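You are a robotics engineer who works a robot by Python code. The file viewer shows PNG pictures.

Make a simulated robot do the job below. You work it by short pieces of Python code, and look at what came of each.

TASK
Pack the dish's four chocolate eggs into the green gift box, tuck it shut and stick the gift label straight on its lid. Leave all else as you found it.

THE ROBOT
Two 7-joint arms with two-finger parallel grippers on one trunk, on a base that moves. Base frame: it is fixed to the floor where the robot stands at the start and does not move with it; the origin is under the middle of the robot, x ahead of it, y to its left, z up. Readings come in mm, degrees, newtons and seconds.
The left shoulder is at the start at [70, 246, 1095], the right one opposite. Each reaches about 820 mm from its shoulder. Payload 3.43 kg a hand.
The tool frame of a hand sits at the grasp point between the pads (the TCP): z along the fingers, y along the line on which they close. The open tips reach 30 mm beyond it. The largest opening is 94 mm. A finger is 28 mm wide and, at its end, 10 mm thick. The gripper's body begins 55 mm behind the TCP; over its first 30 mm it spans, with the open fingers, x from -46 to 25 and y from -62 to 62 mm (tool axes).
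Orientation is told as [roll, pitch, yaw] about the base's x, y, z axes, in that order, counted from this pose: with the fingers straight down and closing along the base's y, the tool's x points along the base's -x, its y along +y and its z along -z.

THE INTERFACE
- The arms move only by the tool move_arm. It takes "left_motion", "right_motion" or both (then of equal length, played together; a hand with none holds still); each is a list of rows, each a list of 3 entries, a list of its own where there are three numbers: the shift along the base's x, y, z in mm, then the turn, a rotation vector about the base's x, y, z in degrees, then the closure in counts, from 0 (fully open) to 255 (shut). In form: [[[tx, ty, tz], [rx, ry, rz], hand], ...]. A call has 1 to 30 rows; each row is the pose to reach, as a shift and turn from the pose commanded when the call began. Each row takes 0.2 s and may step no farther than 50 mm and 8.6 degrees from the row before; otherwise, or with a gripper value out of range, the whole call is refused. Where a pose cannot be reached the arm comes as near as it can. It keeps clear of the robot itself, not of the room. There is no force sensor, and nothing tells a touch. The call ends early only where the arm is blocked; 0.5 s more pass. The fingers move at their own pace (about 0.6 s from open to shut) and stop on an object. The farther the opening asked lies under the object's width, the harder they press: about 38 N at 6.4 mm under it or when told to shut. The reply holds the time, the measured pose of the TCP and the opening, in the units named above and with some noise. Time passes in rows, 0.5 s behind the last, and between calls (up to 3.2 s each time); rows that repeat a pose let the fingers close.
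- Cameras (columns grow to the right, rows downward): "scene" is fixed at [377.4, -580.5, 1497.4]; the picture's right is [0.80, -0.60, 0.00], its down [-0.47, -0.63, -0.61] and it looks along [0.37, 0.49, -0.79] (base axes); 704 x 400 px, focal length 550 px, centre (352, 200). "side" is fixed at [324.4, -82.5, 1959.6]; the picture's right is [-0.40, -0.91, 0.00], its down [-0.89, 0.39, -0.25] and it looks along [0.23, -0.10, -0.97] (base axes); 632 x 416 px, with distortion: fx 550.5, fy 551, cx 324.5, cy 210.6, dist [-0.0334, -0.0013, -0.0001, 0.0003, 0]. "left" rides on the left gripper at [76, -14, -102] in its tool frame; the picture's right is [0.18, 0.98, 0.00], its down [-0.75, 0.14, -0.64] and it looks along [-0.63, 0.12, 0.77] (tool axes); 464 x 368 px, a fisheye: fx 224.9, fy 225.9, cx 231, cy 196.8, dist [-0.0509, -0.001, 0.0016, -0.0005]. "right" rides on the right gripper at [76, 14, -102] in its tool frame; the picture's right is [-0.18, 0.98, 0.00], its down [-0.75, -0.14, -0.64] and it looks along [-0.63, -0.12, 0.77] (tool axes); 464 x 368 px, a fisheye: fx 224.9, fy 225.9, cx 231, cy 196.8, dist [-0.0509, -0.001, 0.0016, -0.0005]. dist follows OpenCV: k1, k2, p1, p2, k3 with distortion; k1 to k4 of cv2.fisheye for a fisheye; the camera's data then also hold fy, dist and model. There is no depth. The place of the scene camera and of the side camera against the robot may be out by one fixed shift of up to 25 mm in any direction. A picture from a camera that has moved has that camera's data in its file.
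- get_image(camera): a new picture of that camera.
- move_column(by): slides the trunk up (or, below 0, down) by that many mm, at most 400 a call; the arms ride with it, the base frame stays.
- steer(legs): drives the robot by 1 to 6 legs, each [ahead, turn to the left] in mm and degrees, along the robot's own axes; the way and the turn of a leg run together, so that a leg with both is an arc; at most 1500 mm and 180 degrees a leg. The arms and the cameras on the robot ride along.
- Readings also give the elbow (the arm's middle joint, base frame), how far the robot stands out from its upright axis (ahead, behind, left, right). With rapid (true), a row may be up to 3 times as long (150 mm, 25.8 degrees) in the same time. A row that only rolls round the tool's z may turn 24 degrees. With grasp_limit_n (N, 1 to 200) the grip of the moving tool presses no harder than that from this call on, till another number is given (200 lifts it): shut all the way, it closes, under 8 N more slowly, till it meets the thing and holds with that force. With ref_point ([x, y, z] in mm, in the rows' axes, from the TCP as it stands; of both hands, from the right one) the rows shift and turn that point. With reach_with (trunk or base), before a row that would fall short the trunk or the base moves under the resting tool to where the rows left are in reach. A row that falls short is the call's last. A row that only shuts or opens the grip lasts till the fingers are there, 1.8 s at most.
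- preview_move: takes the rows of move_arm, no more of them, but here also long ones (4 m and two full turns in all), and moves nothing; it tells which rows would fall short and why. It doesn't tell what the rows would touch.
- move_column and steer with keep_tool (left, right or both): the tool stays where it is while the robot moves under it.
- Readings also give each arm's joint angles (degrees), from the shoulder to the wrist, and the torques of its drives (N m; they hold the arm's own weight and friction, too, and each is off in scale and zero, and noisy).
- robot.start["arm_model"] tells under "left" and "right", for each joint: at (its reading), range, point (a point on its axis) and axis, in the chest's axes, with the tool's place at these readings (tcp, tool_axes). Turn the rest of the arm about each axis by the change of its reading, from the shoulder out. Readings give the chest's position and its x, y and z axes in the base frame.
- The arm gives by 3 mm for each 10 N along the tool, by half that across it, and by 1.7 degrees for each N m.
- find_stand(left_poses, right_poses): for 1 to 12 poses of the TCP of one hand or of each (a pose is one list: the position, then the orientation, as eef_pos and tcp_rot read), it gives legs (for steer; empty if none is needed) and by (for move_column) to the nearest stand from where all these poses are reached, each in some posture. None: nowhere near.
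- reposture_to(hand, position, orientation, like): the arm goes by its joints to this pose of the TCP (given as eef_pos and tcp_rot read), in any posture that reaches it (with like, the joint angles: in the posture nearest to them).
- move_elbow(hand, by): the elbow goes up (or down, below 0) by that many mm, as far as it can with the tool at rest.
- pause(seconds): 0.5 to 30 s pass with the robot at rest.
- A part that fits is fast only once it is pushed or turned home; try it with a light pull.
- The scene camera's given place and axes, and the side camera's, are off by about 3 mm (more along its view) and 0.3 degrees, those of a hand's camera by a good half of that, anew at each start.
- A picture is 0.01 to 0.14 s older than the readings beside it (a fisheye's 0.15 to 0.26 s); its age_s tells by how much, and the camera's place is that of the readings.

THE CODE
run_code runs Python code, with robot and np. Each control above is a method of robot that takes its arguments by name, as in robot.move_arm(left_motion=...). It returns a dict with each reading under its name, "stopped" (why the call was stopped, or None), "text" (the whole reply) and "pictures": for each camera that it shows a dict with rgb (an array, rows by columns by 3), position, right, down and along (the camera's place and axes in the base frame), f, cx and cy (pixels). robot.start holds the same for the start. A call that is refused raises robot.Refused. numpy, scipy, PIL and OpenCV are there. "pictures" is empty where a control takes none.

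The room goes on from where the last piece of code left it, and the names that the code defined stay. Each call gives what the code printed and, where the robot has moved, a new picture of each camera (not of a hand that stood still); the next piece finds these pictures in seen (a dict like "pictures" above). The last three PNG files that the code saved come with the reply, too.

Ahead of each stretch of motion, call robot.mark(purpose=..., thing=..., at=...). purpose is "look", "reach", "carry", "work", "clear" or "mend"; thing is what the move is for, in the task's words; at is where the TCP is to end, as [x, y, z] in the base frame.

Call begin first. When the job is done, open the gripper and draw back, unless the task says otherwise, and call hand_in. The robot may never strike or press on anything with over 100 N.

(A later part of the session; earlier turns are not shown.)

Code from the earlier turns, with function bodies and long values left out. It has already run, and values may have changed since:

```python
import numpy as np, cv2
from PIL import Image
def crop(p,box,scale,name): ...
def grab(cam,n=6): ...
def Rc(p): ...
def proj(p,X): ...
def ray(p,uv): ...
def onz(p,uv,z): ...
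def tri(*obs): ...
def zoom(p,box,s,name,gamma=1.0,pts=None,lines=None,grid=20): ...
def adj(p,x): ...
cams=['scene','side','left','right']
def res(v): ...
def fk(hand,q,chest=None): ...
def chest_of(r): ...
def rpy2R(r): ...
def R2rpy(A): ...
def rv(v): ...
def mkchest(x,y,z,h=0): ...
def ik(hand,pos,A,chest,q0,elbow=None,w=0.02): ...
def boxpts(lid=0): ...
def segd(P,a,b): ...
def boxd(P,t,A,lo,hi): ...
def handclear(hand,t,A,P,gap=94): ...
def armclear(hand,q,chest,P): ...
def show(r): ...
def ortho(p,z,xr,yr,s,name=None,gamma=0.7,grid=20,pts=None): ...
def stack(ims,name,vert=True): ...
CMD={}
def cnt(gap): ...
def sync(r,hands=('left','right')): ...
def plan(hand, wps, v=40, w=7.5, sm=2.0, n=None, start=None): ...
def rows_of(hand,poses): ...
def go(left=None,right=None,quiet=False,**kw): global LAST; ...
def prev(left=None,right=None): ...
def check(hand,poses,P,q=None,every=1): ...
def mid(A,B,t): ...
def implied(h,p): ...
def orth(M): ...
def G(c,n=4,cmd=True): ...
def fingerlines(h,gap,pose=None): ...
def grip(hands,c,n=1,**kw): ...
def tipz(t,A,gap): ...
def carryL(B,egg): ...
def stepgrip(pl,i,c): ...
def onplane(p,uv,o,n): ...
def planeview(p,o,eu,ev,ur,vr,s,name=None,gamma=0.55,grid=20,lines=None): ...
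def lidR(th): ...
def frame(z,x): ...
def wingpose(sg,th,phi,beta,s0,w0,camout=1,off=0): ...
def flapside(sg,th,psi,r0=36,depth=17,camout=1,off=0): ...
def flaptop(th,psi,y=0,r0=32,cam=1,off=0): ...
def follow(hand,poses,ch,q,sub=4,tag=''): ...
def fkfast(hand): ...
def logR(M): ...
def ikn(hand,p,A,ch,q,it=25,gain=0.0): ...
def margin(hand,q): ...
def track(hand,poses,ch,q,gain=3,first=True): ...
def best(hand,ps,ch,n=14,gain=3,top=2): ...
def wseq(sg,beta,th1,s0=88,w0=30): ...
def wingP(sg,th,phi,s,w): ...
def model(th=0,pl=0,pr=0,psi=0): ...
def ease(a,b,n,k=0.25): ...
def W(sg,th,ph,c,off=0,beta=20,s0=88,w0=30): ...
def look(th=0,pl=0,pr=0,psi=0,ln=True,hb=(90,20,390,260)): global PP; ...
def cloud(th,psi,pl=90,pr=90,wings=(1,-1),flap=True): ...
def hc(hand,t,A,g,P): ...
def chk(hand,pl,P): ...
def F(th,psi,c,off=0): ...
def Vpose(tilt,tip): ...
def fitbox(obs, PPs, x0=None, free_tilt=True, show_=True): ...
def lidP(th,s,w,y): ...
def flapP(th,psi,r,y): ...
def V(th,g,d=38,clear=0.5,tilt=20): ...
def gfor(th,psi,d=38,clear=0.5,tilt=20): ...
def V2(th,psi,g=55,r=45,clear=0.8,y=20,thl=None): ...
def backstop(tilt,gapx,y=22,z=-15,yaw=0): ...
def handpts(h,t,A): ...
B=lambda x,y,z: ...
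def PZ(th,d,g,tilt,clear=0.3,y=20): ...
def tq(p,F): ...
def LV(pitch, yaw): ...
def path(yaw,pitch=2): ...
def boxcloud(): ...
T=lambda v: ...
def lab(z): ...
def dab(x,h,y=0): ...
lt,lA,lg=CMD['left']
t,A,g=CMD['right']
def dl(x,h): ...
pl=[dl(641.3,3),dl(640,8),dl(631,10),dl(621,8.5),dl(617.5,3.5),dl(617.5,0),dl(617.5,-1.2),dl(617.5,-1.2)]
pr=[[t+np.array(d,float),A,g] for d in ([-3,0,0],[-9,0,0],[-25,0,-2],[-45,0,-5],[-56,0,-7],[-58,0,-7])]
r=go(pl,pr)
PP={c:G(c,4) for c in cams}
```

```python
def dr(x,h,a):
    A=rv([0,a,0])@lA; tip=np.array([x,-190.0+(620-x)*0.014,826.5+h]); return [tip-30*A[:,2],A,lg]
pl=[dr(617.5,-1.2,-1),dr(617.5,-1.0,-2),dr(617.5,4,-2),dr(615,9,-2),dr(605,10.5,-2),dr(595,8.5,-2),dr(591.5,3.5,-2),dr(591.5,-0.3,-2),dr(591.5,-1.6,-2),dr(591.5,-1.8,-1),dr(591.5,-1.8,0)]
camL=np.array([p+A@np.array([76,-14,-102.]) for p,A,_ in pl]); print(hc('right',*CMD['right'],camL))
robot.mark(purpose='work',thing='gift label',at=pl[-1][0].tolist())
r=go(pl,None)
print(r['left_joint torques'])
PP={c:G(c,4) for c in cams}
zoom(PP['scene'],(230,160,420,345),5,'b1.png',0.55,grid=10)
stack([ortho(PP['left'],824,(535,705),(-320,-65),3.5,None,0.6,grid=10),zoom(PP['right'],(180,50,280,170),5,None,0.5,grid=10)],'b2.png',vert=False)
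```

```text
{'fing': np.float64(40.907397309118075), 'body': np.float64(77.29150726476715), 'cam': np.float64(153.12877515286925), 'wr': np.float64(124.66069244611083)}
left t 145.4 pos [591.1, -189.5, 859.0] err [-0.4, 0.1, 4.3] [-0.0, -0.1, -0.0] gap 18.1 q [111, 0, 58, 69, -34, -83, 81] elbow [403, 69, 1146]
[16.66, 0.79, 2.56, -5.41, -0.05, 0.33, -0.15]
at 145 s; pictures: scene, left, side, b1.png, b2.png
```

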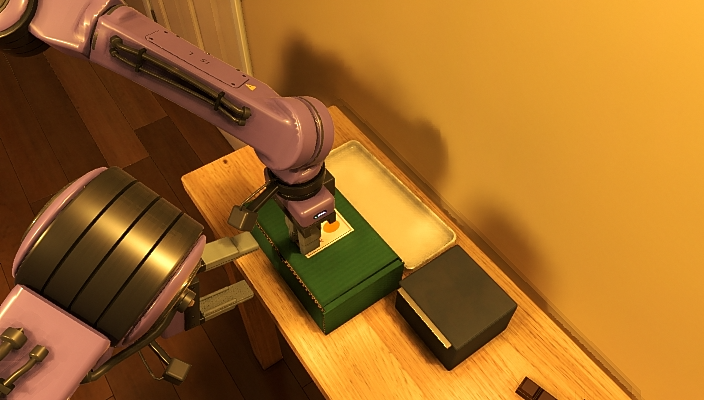

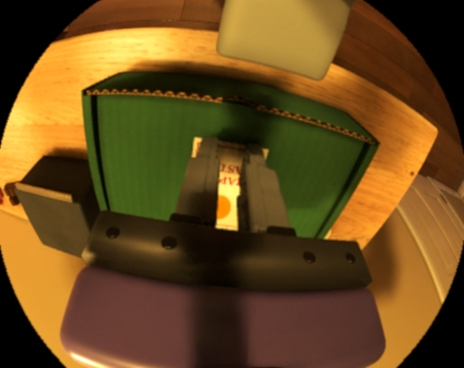

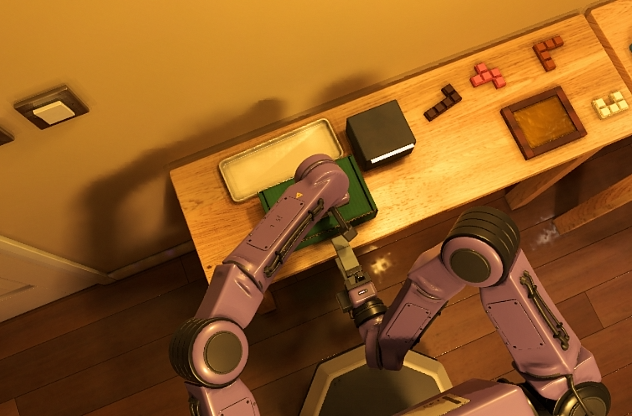

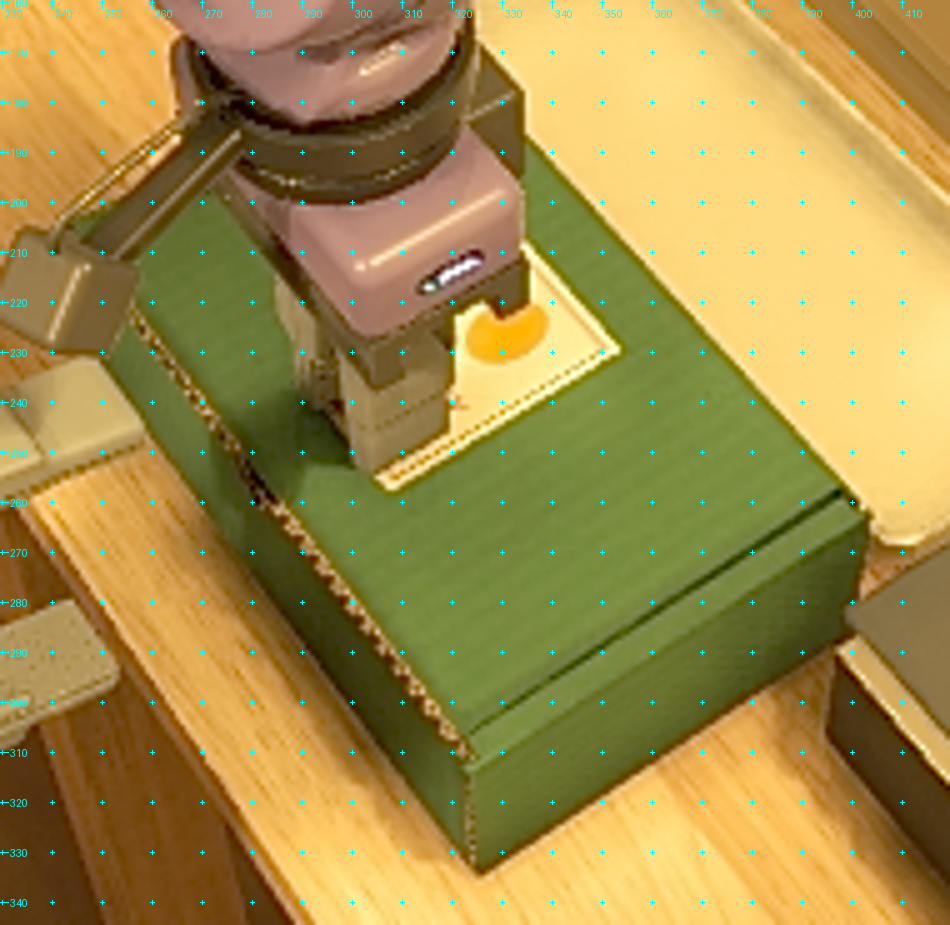

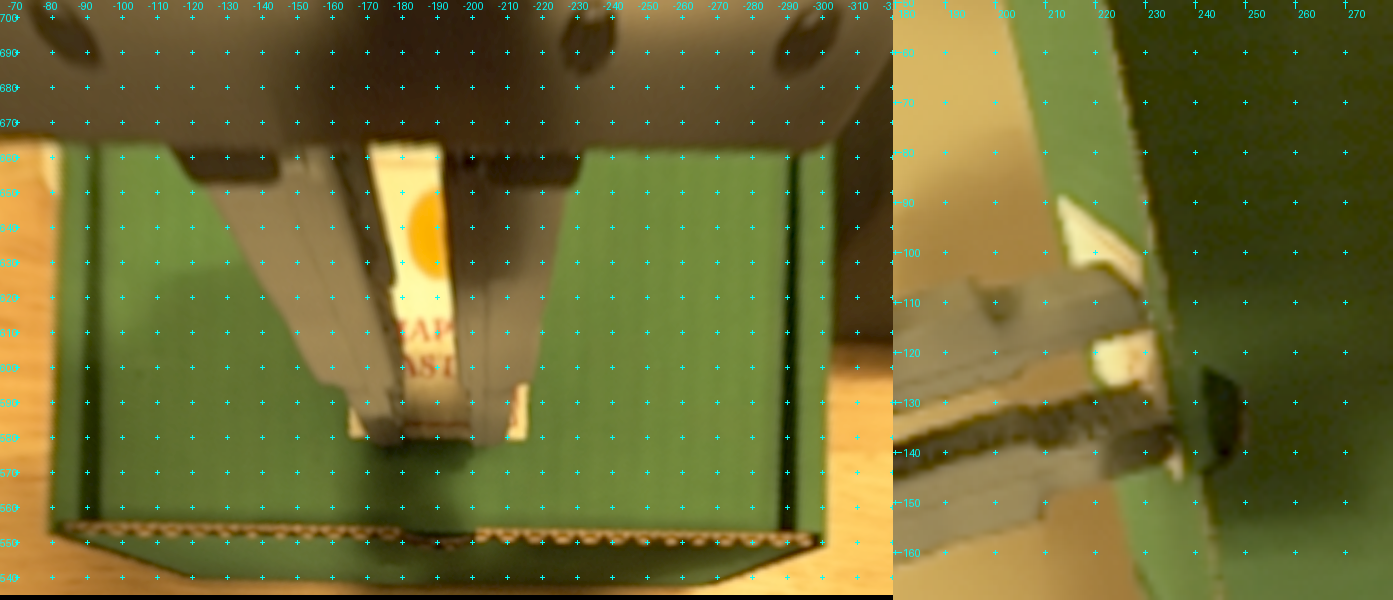

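```python
lt,lA,lg=CMD['left']; t,A,g=CMD['right']
pl=[[lt+[0,0,5],lA,lg],[lt+[0,0,16],lA,lg]]
pl+=plan('left',[(lt+[0,25,70],lA,cnt(55),32),(np.array([530,40,965.]),lA,0.,44)],sm=1.5,start=pl[-1])
ok=None
for e in ([440,-185,835],[445,-170,845],[455,-185,845],[465,-189,850]):
    pr=[[t,A,g]]*3+plan('right',[(np.array(e,float),A,g,12)],sm=1.5)
    N=max(len(pl),len(pr)); a=pl+[pl[-1]]*(N-len(pl)); b=pr+[pr[-1]]*(N-len(pr))
    txt=robot.preview_move(left_motion=rows_of('left',a),right_motion=rows_of('right',b))['text']; print(e,txt)
    if 'every row' in txt: ok=e; break
chk('left',pl,boxcloud()); chk('right',pr,boxcloud())
if ok:
    robot.mark(purpose='clear',thing='green gift box',at=pl[-1][0].tolist())
    r=go(pl,pr)
    PP={c:G(c,6) for c in cams}
    zoom(PP['scene'],(230,130,530,380),4.5,'b1.png',0.65,grid=0)
    stack([ortho(PP['scene'],825,(535,705),(-320,-65),4,None,0.6,grid=10),ortho(PP['side'],825,(535,705),(-320,-65),4,None,0.6,grid=10)],'b2.png',vert=True)
    zoom(PP['right'],(180,0,320,220),5,'b3.png',0.45,grid=0)
```

```text
[440, -185, 835] every row is in reach
   fing [3, 14, 23, 47, 67, 77, 84, 91, 101, 118, 127]
   body [88, 99, 108, 132, 152, 162, 169, 176, 184, 196, 202]
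   cam [127, 138, 147, 170, 191, 202, 213, 225, 242, 261, 270]
   wr [113, 124, 133, 157, 177, 187, 194, 204, 220, 238, 246]
   fing [35, 35, 35, 33, 32, 33, 36, 41, 43]
   body [100, 100, 100, 102, 107, 113, 119, 125, 128]
   cam [150, 150, 150, 151, 154, 158, 163, 168, 169]
   wr [143, 143, 143, 145, 148, 152, 156, 160, 162]
left t 148.9 pos [527.6, 40.4, 963.1] err [-2.4, 0.4, -1.9] [-0.1, 0.0, -0.0] gap 93.9 q [135, 44, 53, 107, -33, -95, 78] elbow [297, 280, 1201]
right t 148.9 pos [438.5, -185.8, 833.0] err [-1.5, -0.8, -2.0] [-0.1, 0.2, -0.0] gap 93.6 q [116, -13, 42, 132, -96, -132, 118] elbow [380, -313, 1161]
at 149 s; pictures: scene, right, left, side, b1.png, b2.png, b3.png
```

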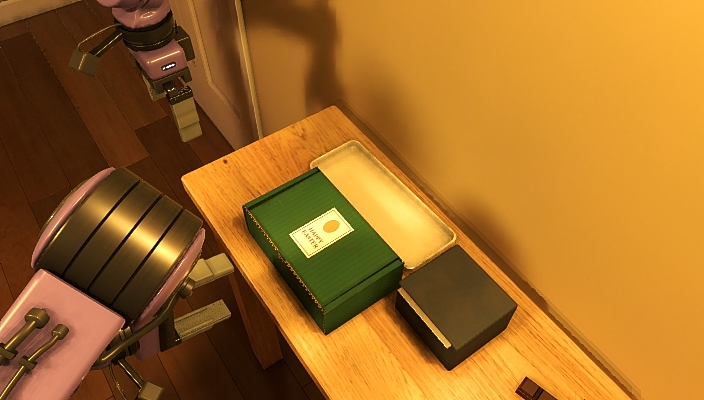

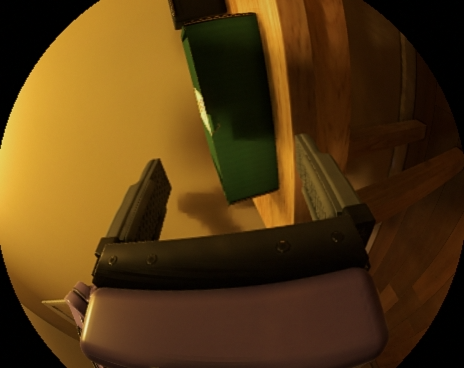

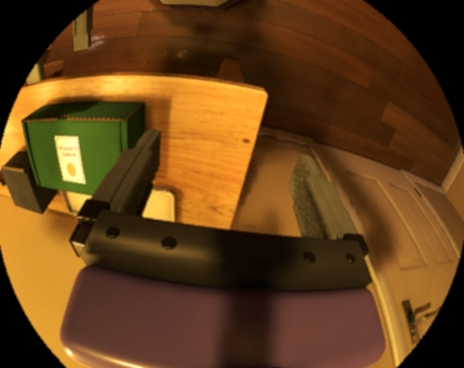

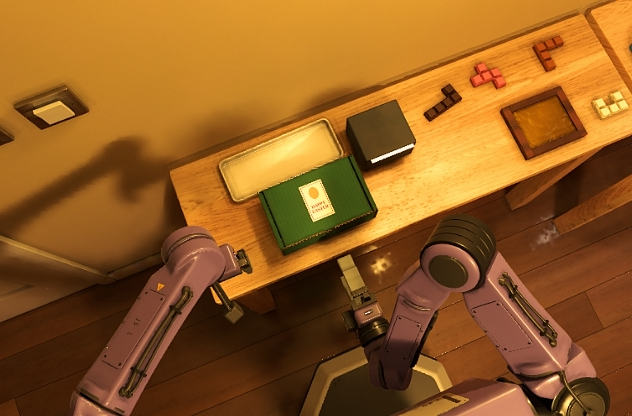

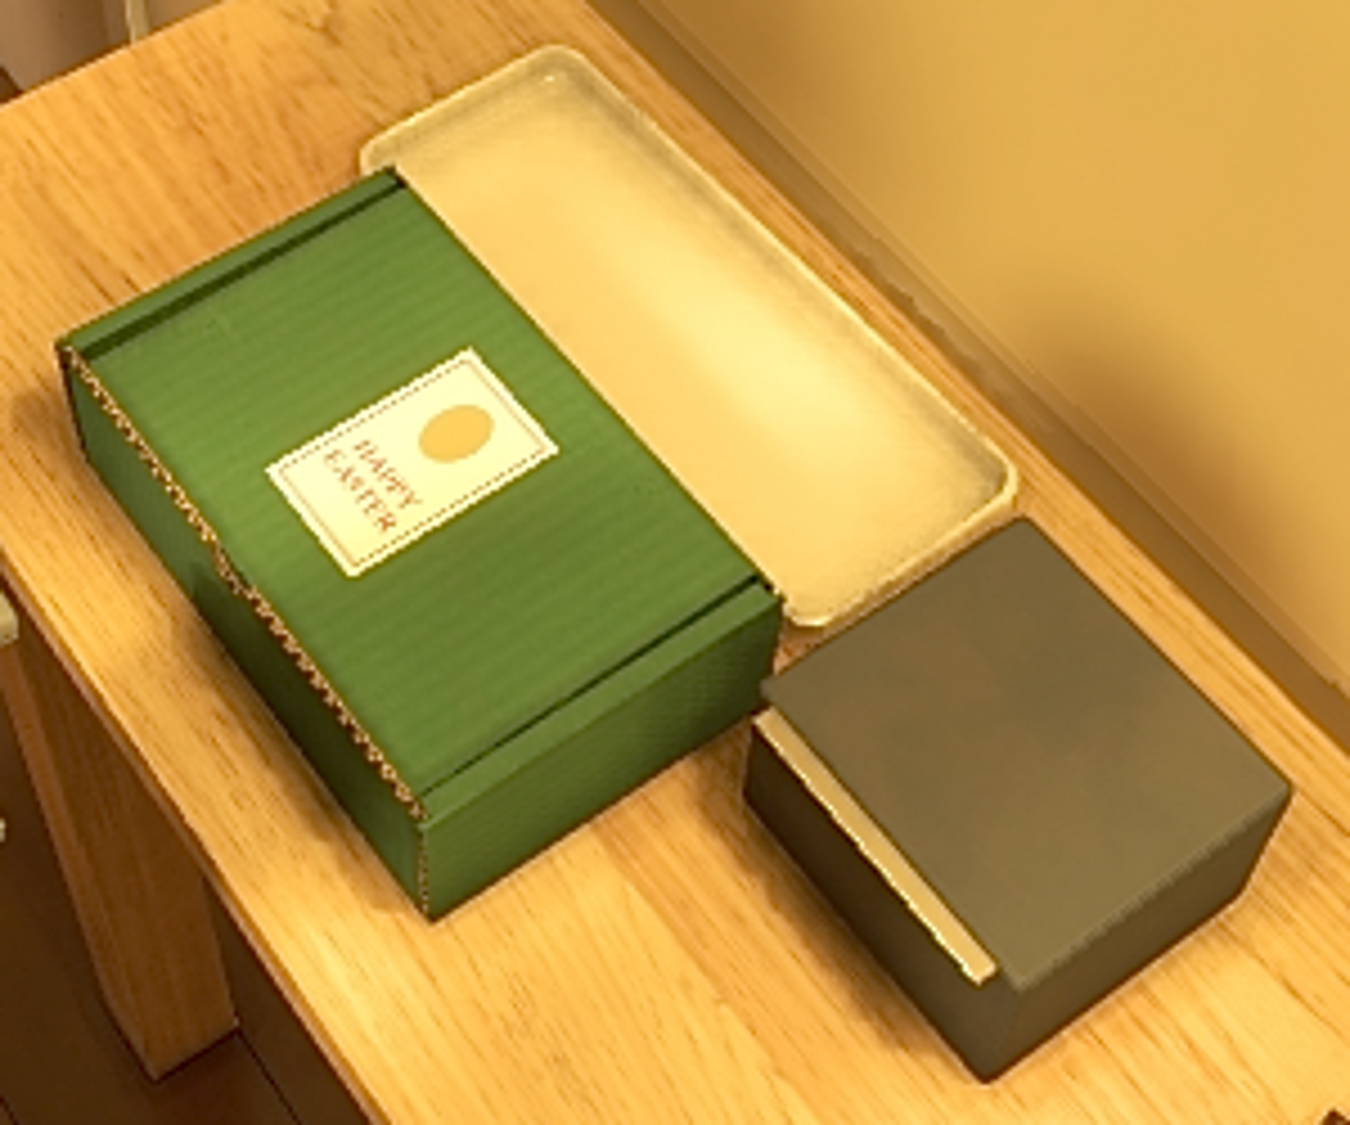

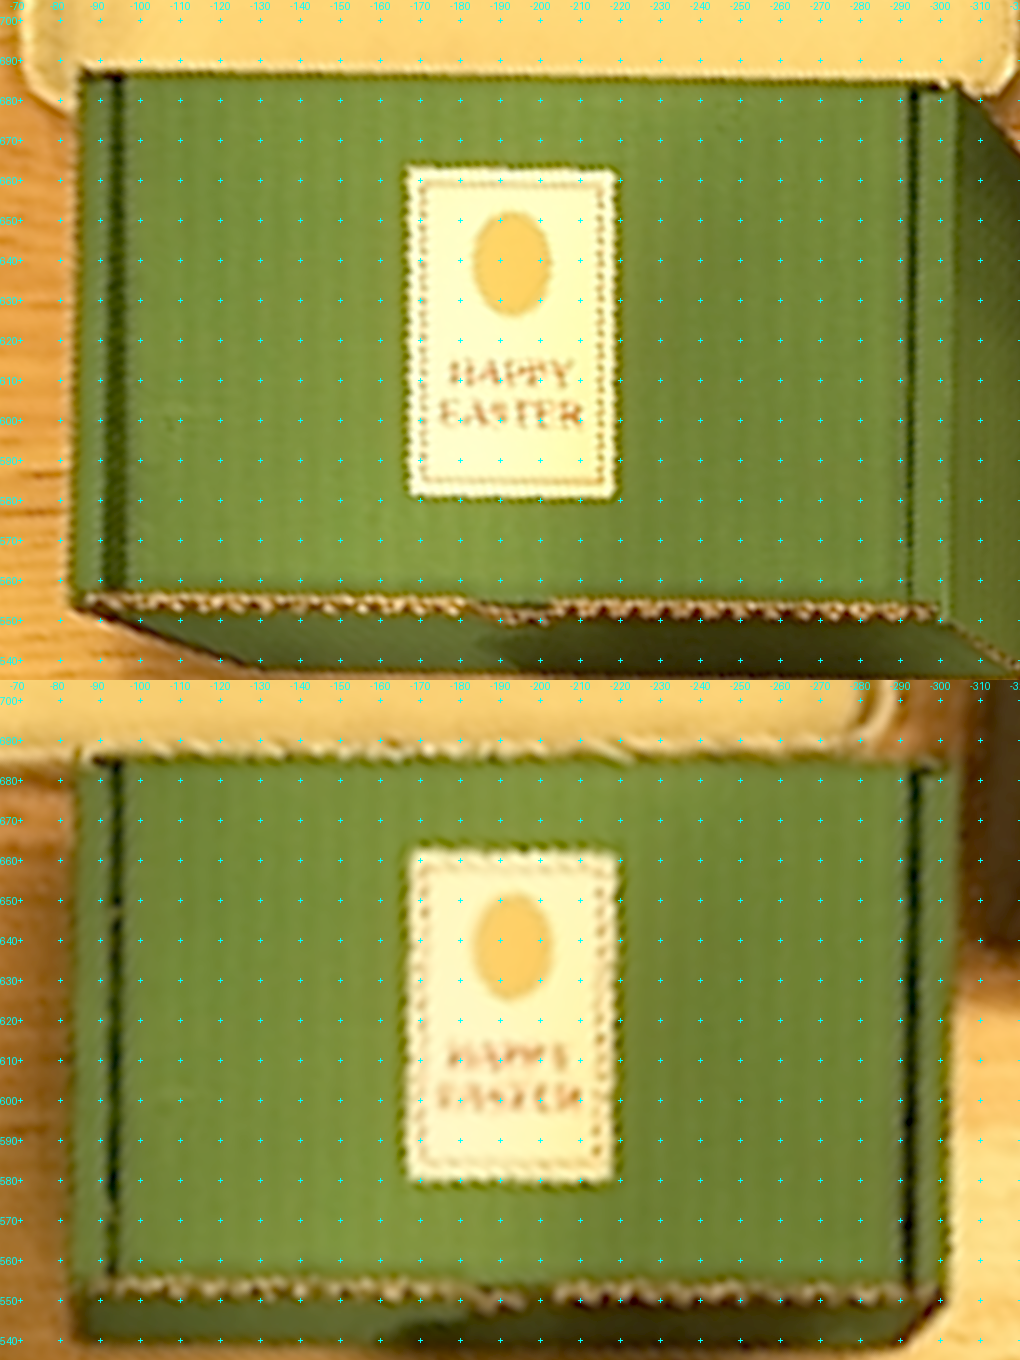

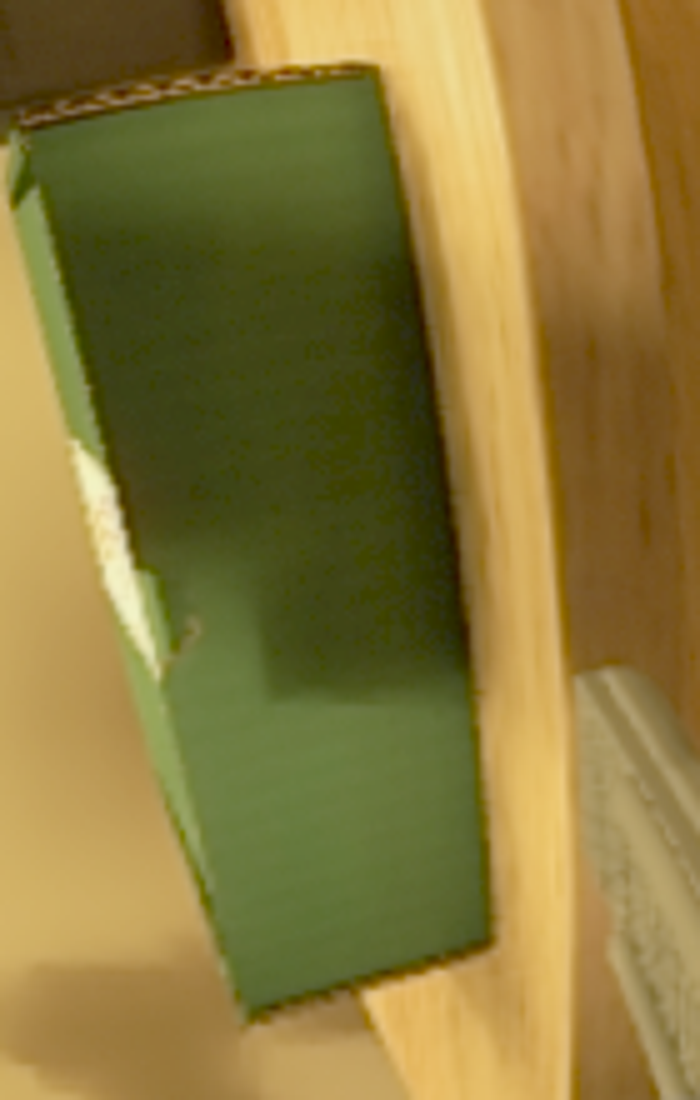

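```python
for c in ('side','scene'):
    a=np.array(ortho(PP[c],825,(535,705),(-320,-65),4,None,1.0,grid=1000)).astype(float)
    m=((a[...,0]>150)&(np.arange(a.shape[0])[:,None]>130)&(np.arange(a.shape[0])[:,None]<530)&(np.arange(a.shape[1])[None]>350)&(np.arange(a.shape[1])[None]<700)).astype(np.uint8)
    cs,_=cv2.findContours(m,cv2.RETR_EXTERNAL,cv2.CHAIN_APPROX_NONE); k=max(cs,key=cv2.contourArea); M=cv2.moments(k)
    ang=np.degrees(0.5*np.arctan2(2*M['mu11'],M['mu02']-M['mu20']))
    rows=np.arange(130,540); out=[]
    for c0,c1 in ((90,140),(890,935)):
        w=np.clip(np.median(a[rows,c0:c1,1])-a[rows,c0:c1,1],0,None)**2; u=(w*np.arange(c0,c1)).sum(1)/w.sum(1); out.append(np.polyfit(rows,u,1))
    print(c,'label centre',round(705-M['m01']/M['m00']/4,1),round(-65-M['m10']/M['m00']/4,1),'label yaw',round(ang,2),'lid yaw',[round(np.degrees(np.arctan(o[0])),2) for o in out],'lid centre y',round(-65-np.mean([np.polyval(o,335) for o in out])/4,1))
stack([Image.fromarray(robot.start['pictures']['side']['rgb']).crop((150,0,632,330)).resize((964,660)),Image.fromarray(PP['side']['rgb']).crop((150,0,632,330)).resize((964,660))],'b1.png',vert=False)
```

```text
side label centre 621.2 -192.6 label yaw -0.95 lid yaw [np.float64(-0.53), np.float64(-0.88)] lid centre y -193.3
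scene label centre 622.0 -192.7 label yaw 0.68 lid yaw [np.float64(-0.31), np.float64(-0.69)] lid centre y -193.4
at 149 s; pictures: b1.png
```

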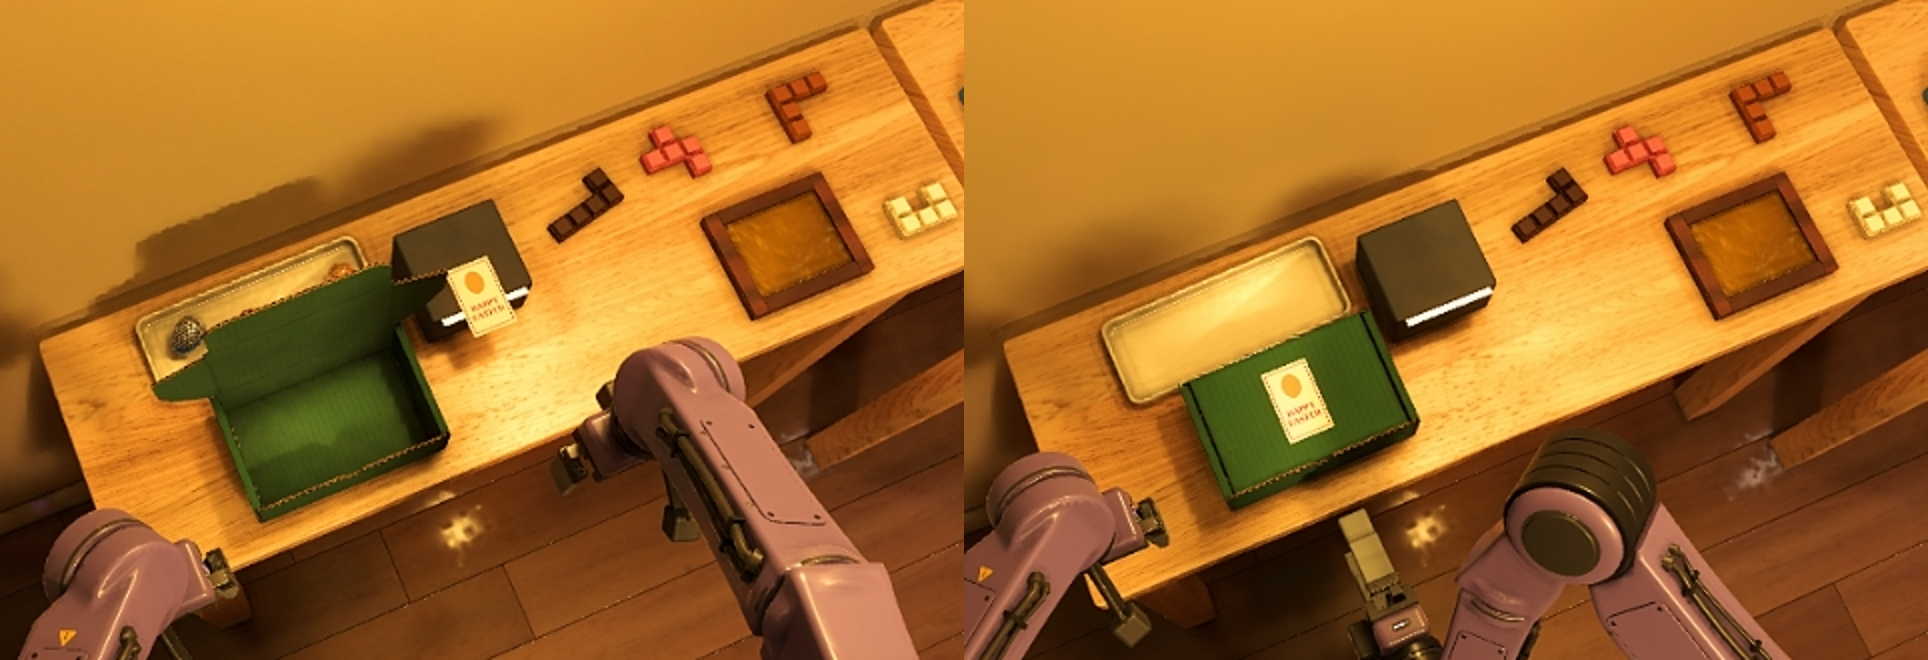

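Request:
hand_in()

```text
Handed in.
```

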